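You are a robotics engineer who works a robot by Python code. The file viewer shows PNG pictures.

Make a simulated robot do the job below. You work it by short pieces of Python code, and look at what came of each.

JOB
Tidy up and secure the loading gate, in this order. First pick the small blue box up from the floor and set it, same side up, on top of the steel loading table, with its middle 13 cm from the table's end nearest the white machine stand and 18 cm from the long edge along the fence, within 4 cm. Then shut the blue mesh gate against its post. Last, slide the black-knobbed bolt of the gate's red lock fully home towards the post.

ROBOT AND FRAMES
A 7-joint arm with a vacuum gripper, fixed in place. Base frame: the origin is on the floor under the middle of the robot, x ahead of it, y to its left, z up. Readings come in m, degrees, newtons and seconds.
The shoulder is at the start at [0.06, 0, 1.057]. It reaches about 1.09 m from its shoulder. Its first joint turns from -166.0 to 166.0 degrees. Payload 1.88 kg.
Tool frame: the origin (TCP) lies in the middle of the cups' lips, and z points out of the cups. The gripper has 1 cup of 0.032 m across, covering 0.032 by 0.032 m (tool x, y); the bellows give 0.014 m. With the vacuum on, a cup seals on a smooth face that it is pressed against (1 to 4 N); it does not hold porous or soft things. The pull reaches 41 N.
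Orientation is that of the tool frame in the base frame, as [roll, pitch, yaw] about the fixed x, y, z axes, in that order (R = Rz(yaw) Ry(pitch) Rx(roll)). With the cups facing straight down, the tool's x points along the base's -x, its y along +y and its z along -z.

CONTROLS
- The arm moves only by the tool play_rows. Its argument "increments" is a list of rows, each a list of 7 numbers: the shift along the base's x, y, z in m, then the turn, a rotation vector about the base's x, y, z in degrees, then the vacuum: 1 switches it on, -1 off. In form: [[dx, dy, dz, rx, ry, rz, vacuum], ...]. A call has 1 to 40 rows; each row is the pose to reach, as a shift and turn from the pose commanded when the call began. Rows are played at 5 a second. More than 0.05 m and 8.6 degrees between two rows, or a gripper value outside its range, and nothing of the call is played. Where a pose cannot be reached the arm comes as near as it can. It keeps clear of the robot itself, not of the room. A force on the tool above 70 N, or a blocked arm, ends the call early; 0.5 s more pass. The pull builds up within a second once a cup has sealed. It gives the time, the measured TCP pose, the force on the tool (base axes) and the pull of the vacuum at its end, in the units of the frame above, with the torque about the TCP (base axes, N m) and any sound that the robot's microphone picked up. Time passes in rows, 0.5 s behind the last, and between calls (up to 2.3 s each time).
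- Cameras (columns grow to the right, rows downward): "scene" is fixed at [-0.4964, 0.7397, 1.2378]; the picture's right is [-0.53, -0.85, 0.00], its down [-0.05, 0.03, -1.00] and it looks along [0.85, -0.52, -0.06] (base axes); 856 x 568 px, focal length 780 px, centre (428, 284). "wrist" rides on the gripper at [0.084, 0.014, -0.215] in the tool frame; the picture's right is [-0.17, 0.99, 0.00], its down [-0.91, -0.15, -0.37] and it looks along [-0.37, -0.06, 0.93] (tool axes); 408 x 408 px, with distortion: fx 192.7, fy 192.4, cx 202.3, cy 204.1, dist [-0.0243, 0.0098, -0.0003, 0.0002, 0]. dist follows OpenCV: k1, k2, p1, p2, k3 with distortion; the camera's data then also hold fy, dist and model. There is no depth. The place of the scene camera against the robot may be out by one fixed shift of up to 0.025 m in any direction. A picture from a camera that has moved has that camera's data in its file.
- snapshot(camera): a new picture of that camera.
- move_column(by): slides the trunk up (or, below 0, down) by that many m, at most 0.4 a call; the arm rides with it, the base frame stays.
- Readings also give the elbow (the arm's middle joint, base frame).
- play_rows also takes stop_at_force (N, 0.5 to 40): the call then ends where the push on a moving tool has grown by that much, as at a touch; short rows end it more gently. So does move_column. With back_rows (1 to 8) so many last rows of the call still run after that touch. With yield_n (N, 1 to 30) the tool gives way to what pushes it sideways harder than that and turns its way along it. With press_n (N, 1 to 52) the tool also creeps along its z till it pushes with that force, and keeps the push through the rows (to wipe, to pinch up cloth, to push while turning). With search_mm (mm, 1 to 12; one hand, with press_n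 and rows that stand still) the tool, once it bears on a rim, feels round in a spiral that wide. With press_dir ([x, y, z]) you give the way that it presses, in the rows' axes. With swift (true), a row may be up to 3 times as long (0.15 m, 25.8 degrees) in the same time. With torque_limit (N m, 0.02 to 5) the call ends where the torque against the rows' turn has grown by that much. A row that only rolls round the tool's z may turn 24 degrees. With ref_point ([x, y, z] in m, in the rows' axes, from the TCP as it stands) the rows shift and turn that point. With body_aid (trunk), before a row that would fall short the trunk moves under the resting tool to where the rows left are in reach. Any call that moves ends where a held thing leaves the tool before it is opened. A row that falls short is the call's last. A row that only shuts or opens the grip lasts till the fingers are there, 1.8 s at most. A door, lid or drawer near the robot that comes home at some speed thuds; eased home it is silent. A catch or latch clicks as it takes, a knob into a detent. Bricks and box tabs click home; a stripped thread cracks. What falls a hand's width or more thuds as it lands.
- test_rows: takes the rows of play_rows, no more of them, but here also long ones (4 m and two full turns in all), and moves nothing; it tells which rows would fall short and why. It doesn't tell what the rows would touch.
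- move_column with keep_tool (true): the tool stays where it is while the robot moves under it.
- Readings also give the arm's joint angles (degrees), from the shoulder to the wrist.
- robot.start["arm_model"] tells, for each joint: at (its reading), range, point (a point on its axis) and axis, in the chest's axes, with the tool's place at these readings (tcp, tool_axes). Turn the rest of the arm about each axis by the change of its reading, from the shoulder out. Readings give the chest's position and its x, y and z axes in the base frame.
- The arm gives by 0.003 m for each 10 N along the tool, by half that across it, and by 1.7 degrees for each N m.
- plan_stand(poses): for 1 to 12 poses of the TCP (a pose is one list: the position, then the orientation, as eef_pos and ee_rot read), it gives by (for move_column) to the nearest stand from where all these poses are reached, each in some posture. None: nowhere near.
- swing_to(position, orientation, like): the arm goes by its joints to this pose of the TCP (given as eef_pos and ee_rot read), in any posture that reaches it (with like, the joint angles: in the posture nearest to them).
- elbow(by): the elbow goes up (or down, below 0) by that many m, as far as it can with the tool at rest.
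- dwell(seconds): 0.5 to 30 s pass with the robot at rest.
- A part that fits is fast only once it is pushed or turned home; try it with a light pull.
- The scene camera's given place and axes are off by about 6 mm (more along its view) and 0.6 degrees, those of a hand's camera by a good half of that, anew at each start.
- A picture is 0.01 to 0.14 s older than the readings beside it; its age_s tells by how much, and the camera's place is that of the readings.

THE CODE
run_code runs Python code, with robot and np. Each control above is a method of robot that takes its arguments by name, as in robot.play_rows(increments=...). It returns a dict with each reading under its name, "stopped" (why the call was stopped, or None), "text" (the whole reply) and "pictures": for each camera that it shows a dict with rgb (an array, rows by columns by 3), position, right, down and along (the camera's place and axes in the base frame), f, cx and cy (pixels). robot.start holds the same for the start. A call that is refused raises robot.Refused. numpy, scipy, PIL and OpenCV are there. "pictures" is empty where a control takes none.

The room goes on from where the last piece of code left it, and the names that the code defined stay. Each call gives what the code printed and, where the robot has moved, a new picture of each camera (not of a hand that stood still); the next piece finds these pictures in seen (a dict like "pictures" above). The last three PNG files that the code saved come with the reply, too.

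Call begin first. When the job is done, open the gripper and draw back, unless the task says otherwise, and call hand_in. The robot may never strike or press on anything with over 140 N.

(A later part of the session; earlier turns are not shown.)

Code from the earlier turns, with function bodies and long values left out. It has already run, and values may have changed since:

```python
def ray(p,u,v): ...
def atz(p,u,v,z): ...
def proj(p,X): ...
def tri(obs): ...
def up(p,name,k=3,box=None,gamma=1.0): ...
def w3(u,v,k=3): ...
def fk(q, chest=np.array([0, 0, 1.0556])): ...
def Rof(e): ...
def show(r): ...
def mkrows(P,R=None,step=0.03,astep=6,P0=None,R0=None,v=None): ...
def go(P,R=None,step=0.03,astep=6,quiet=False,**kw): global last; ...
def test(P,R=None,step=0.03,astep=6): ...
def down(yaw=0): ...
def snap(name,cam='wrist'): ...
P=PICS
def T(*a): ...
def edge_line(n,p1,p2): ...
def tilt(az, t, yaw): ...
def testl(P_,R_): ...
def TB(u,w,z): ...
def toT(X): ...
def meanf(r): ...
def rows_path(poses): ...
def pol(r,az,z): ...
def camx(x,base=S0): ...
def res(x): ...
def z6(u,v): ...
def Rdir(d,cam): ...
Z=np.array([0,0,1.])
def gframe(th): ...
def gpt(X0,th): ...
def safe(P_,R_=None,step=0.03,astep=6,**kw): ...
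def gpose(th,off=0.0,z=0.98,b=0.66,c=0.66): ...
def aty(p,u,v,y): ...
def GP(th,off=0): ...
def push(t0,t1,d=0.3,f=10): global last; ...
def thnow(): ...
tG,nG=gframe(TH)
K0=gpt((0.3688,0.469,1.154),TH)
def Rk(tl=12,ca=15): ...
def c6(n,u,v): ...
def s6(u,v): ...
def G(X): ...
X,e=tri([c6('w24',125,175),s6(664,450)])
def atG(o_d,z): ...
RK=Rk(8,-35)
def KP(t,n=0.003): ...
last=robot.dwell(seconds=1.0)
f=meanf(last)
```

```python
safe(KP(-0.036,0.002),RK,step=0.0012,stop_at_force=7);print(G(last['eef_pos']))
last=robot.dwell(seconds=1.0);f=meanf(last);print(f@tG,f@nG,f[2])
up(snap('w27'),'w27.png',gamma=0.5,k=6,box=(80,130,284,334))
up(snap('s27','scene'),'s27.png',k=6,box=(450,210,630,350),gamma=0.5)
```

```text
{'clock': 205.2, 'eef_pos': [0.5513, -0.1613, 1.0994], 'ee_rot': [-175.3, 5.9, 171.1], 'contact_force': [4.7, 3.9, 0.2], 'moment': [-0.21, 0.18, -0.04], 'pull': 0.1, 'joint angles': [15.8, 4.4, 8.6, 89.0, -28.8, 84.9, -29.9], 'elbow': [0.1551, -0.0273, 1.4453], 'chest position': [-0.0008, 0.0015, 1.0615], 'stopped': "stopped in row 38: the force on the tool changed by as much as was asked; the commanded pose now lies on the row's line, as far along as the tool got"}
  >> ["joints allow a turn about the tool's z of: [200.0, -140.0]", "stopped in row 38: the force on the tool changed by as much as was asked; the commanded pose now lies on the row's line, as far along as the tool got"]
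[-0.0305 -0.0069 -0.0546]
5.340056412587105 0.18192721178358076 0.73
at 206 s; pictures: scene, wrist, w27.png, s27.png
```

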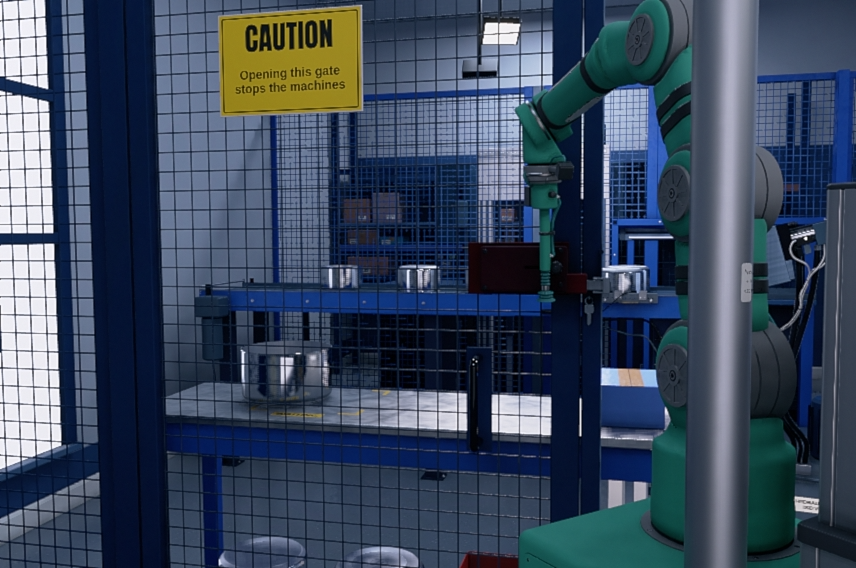

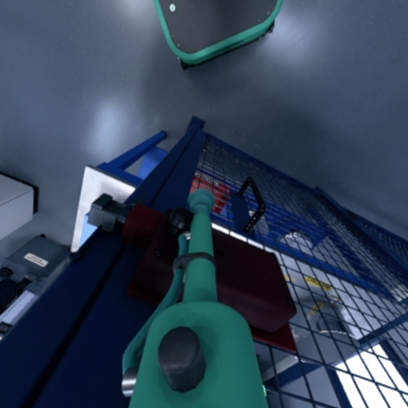

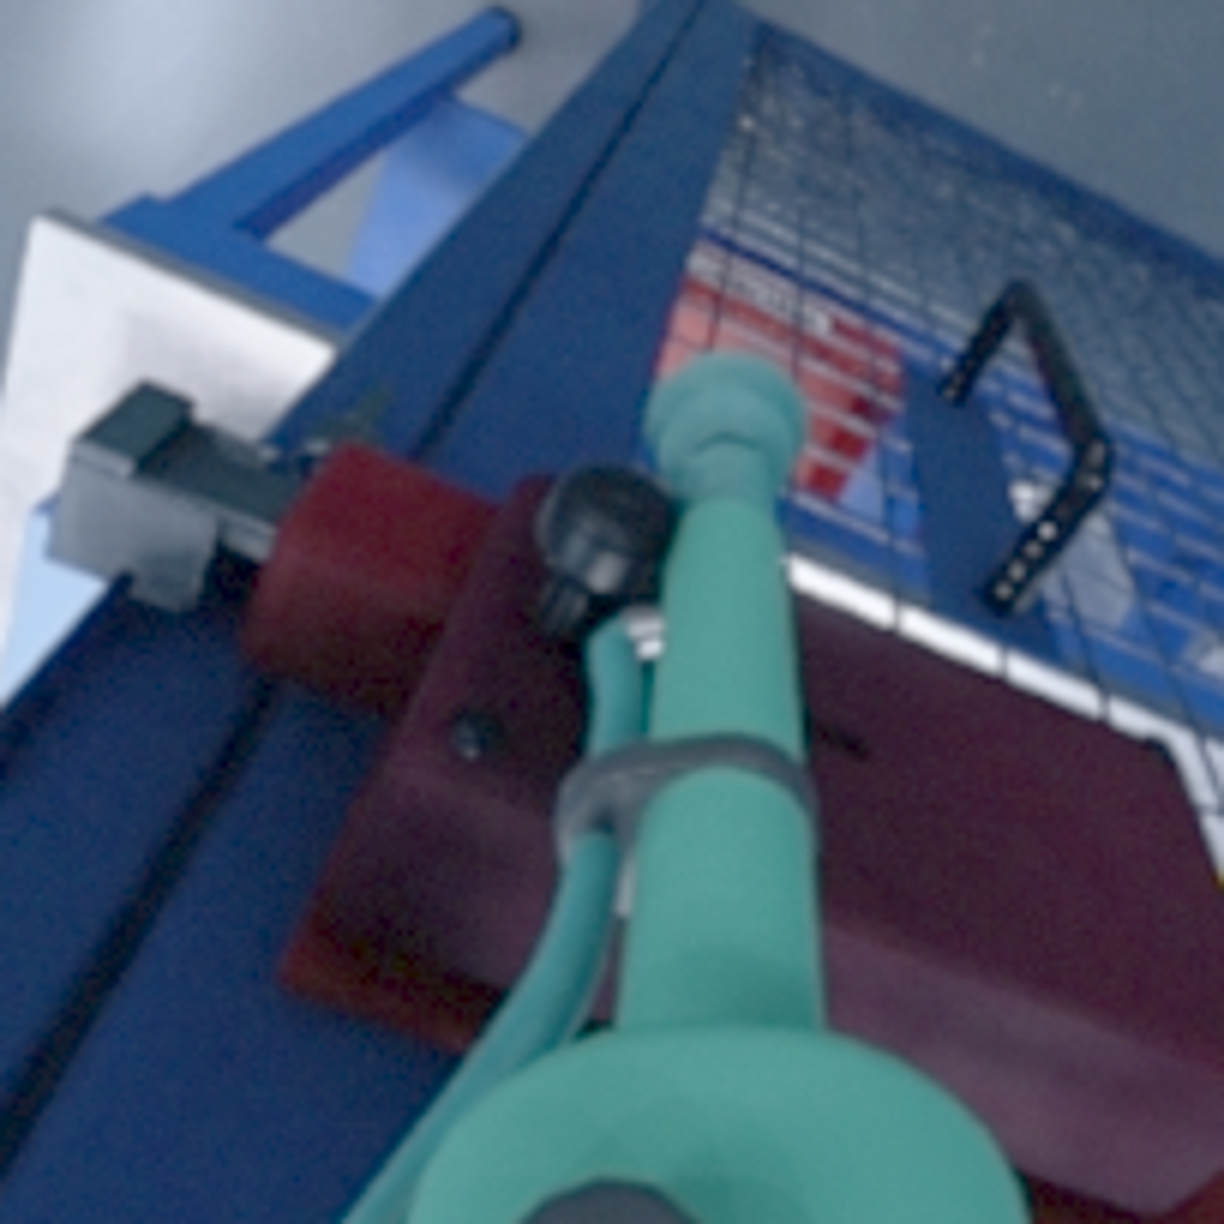

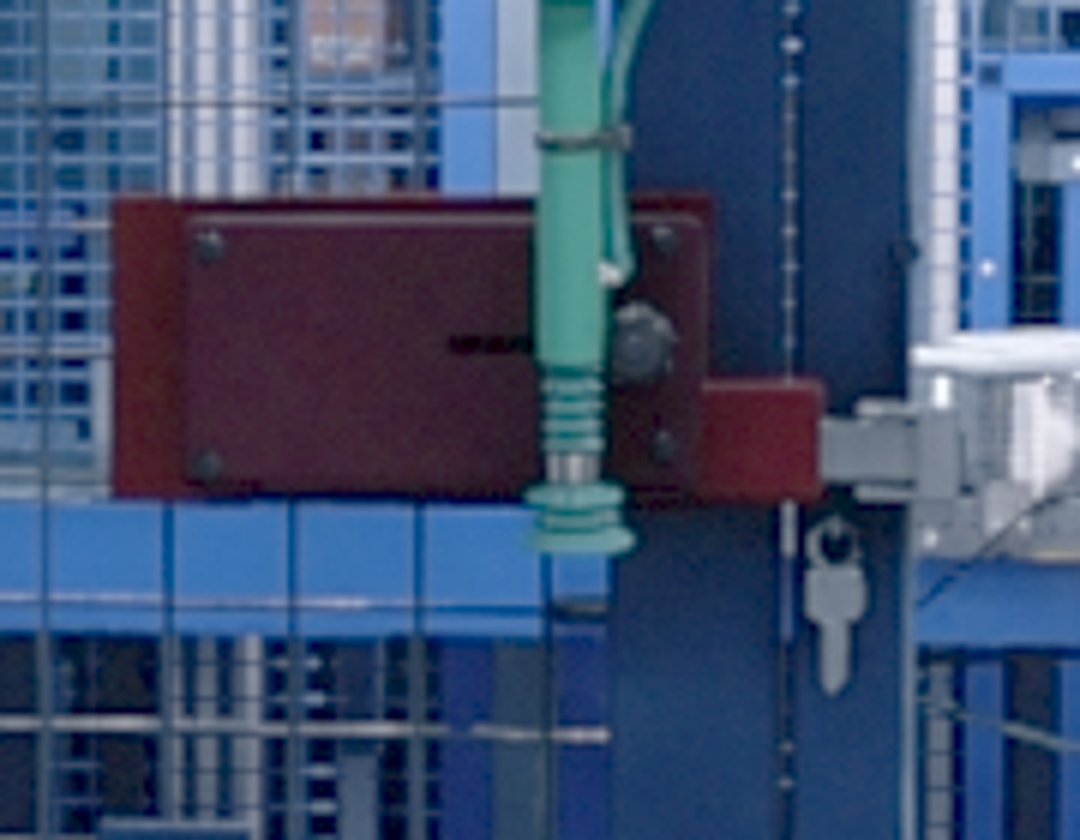

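```python
for i in range(2):
    last=robot.play_rows(increments=[list(map(float,np.r_[-0.001*tG,0,0,0,-1]))]*5);f=meanf(last);print(G(last['eef_pos']),f@tG,f@nG)
up(snap('s28','scene'),'s28.png',k=6,box=(450,210,630,350),gamma=0.5)
p=np.array(last['eef_pos'])
safe(p+0.018*tG+0.003*nG,None,step=0.002,quiet=True)
safe(p+0.03*tG+0.06*nG,None,step=0.01,quiet=True)
safe(K0+0.10*tG+0.16*nG+0.03*Z,Rk(20,-45),step=0.02)
last=robot.dwell(seconds=2.0)
up(snap('w29'),'w29.png',gamma=0.5,k=3)
up(snap('s29','scene'),'s29.png',k=6,box=(450,210,630,350),gamma=0.5)
```

```text
[-0.0309 -0.007  -0.0546] 6.814060763221335 0.6383384017333458
[-0.0309 -0.007  -0.0546] 6.686982104172497 0.6675105530826946
{'clock': 214.7, 'eef_pos': [0.5242, 0.0504, 1.1834], 'ee_rot': [-165.3, 13.7, -176.1], 'contact_force': [-0.4, 0.2, -0.3], 'moment': [-0.01, 0.02, -0.04], 'pull': 0.0, 'joint angles': [-17.5, -5.6, 6.4, 92.8, -45.4, 92.2, -9.5], 'elbow': [0.0821, 0.0082, 1.4564], 'chest position': [-0.0014, 0.0015, 1.0615], 'stopped': None}
  >> ["joints allow a turn about the tool's z of: [180.0, -160.0]"]
at 217 s; pictures: scene, wrist, s28.png, w29.png, s29.png
```

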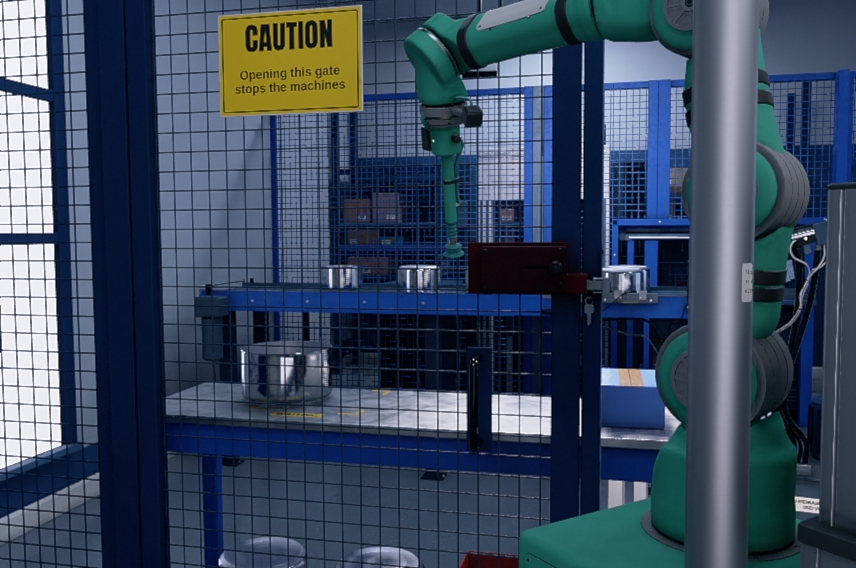

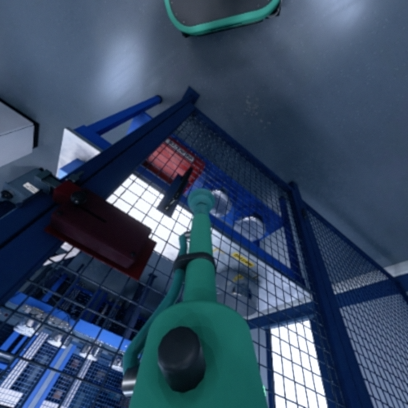

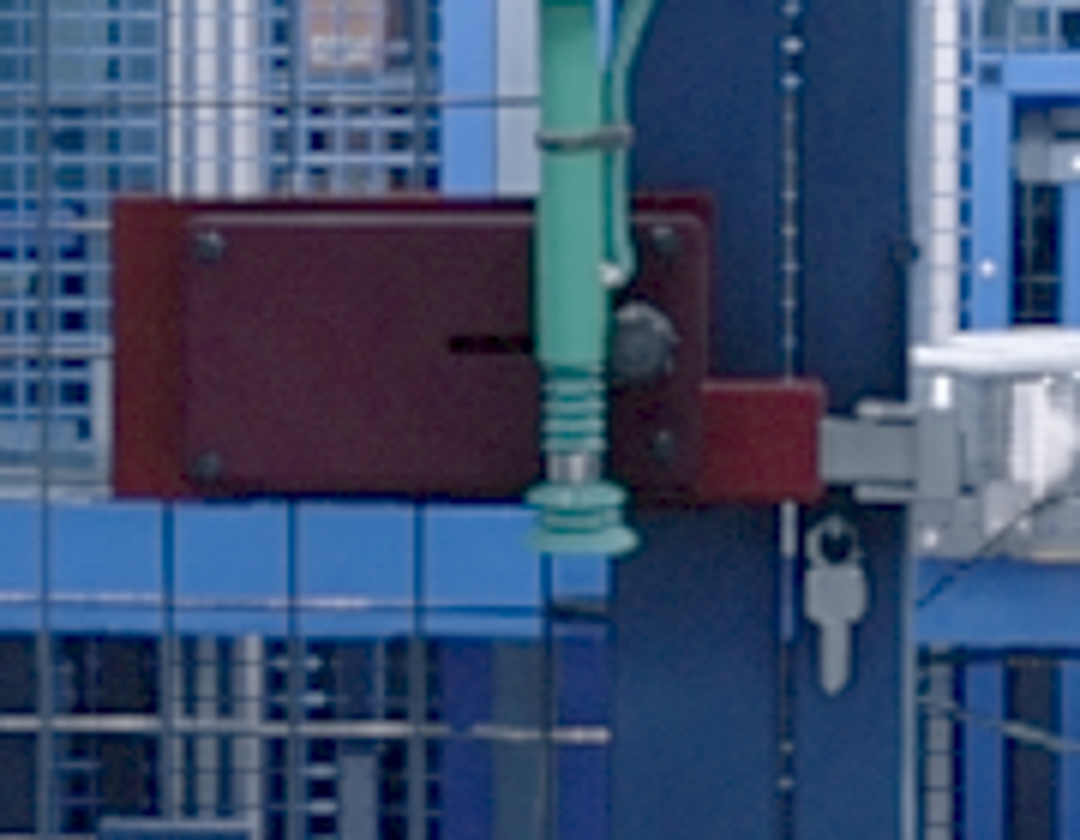

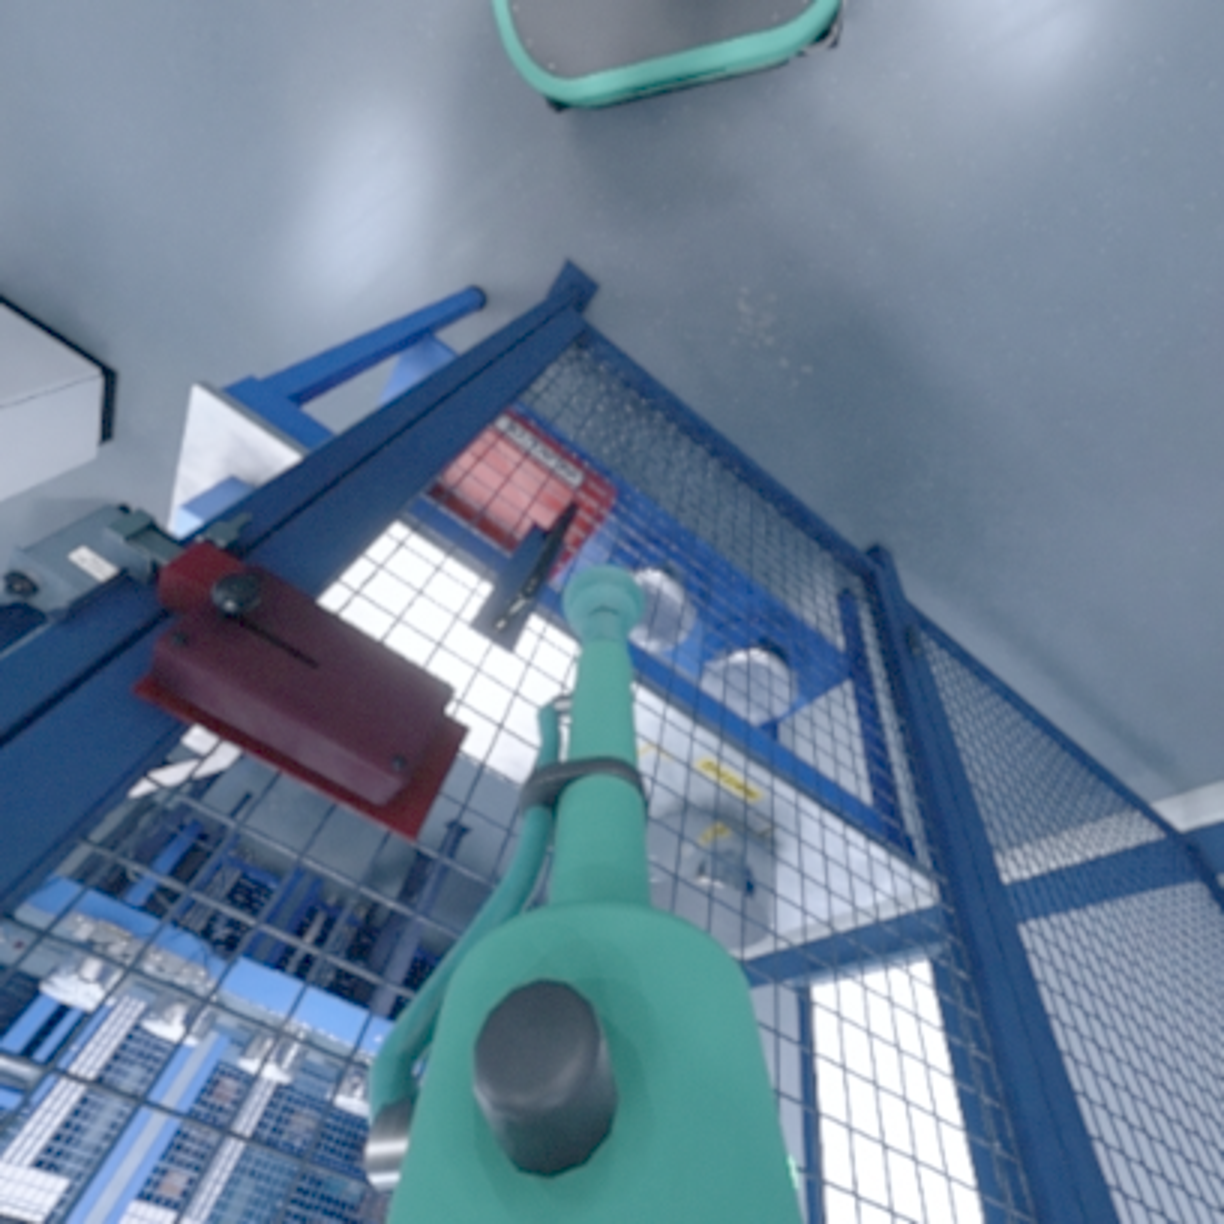

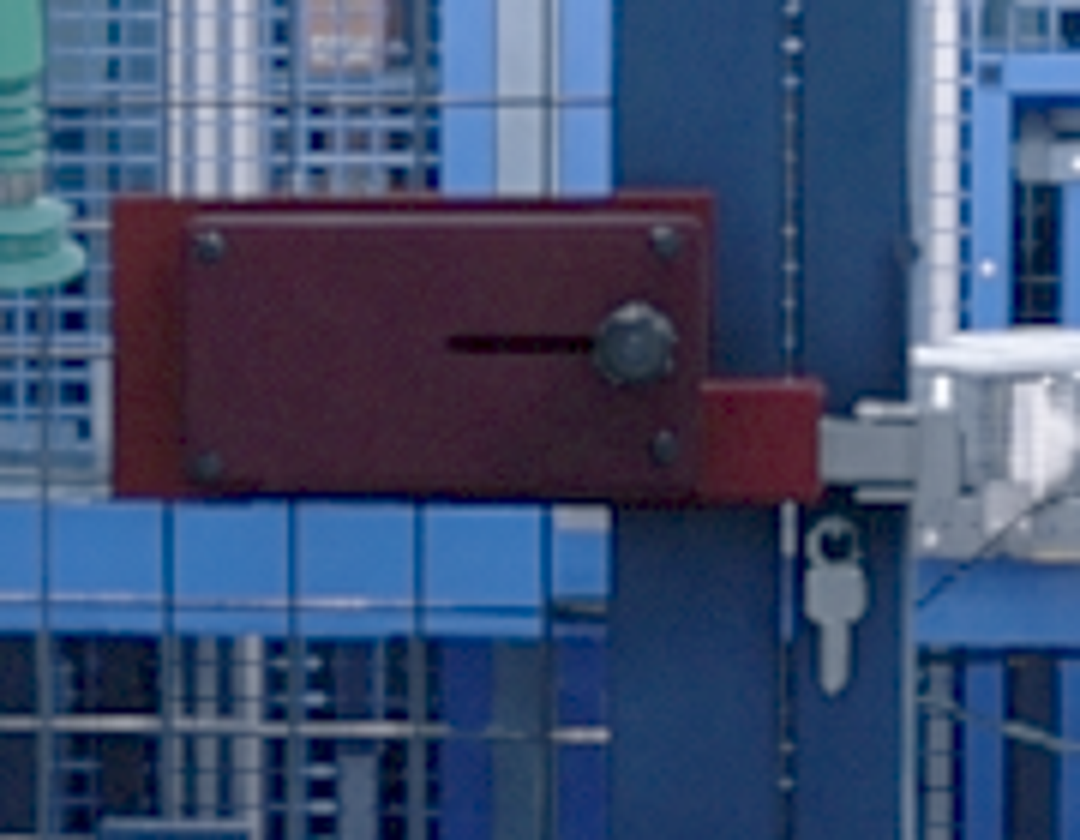

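```python
safe([0.36,0.10,1.22],down(0),step=0.02)
last=robot.dwell(seconds=2.0);show(last)
up(snap('s30','scene'),'s30.png',k=4,box=(440,200,720,470),gamma=0.6)
```

```text
{'clock': 218.9, 'eef_pos': [0.3592, 0.0995, 1.2207], 'ee_rot': [-179.8, 0.5, -179.8], 'contact_force': [0.2, 0.3, 0.2], 'moment': [0.02, -0.01, 0.0], 'pull': 0.1, 'joint angles': [-18.6, -16.1, 2.4, 98.7, -39.1, 116.3, -20.5], 'elbow': [0.0008, -0.0186, 1.452], 'chest position': [-0.0002, 0.0002, 1.0602], 'stopped': None}
  >> ["joints allow a turn about the tool's z of: [190.0, -150.0]"]
{'clock': 220.9, 'eef_pos': [0.3597, 0.0993, 1.2206], 'ee_rot': [-179.9, 0.2, -179.8], 'contact_force': [-0.7, 0.0, -0.5], 'moment': [-0.01, 0.02, -0.01], 'pull': 0.1, 'joint angles': [-18.5, -16.0, 2.4, 98.6, -39.1, 116.5, -20.6], 'elbow': [0.0008, -0.0186, 1.452], 'chest position': [-0.0001, 0.0002, 1.0602], 'stopped': None}
  >> ['mean force: [-0.06, 0.04, -0.06]']
at 221 s; pictures: scene, wrist, s30.png
```

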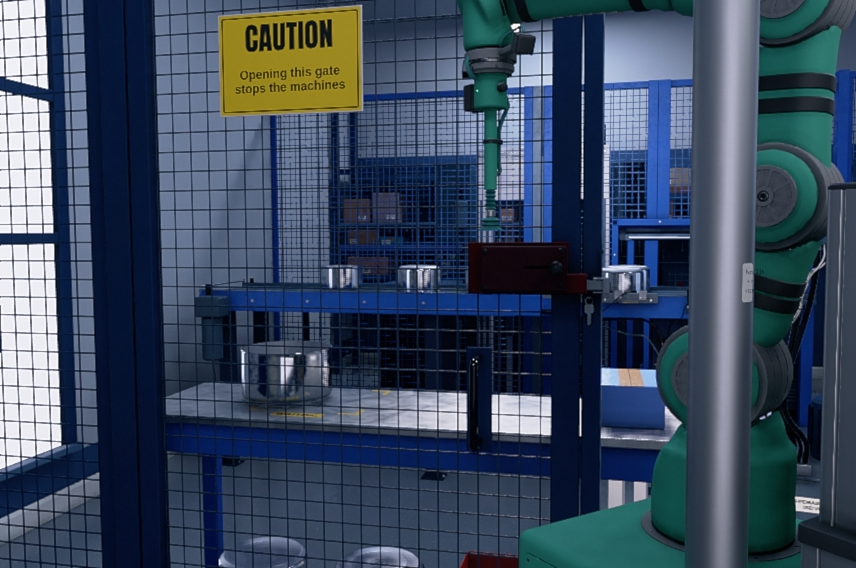

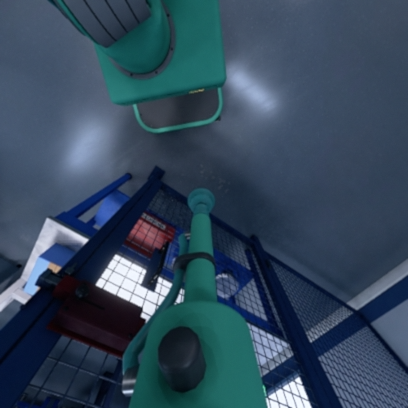

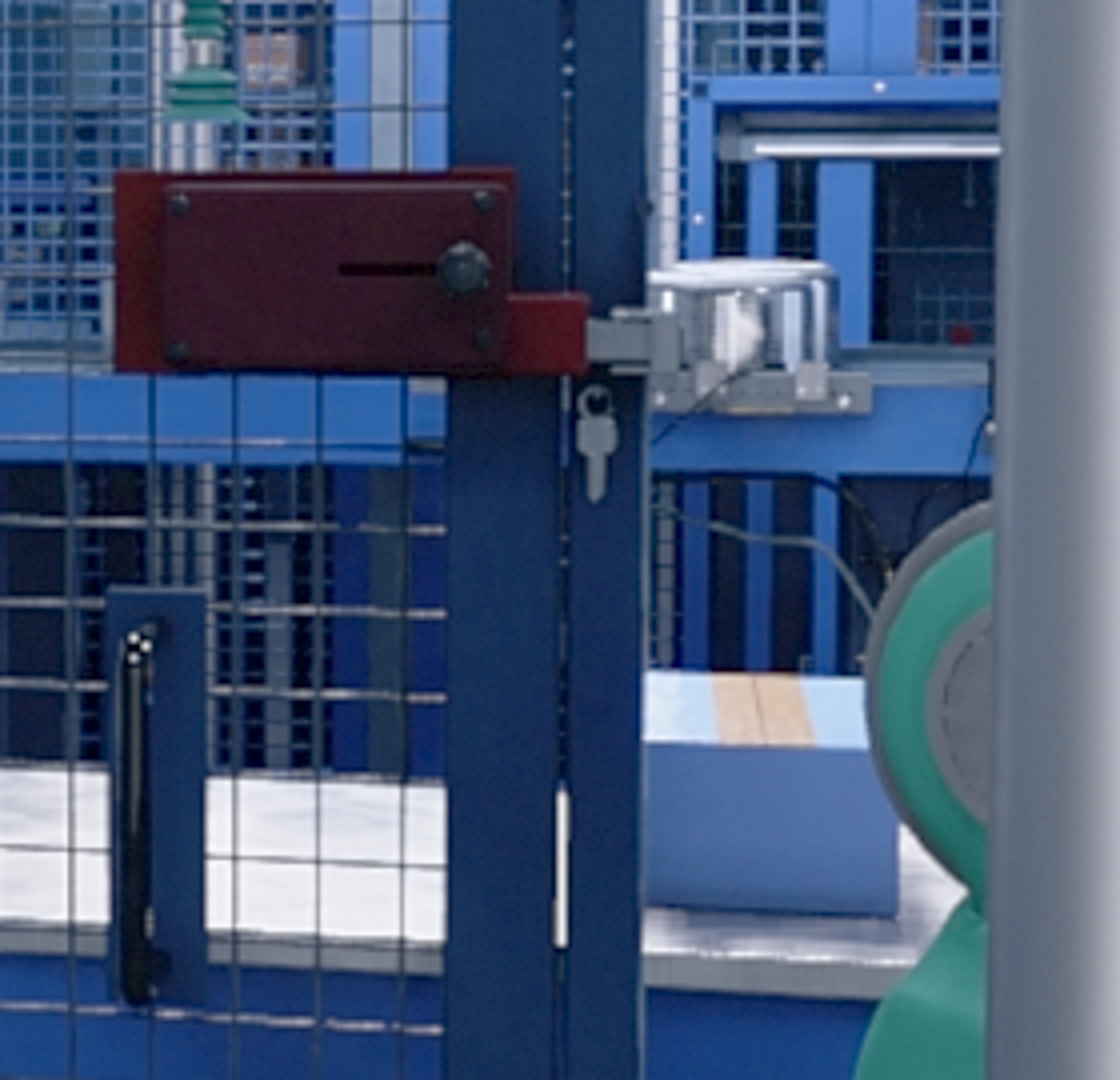

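Request:
hand_in()

```text
Handed in.
```

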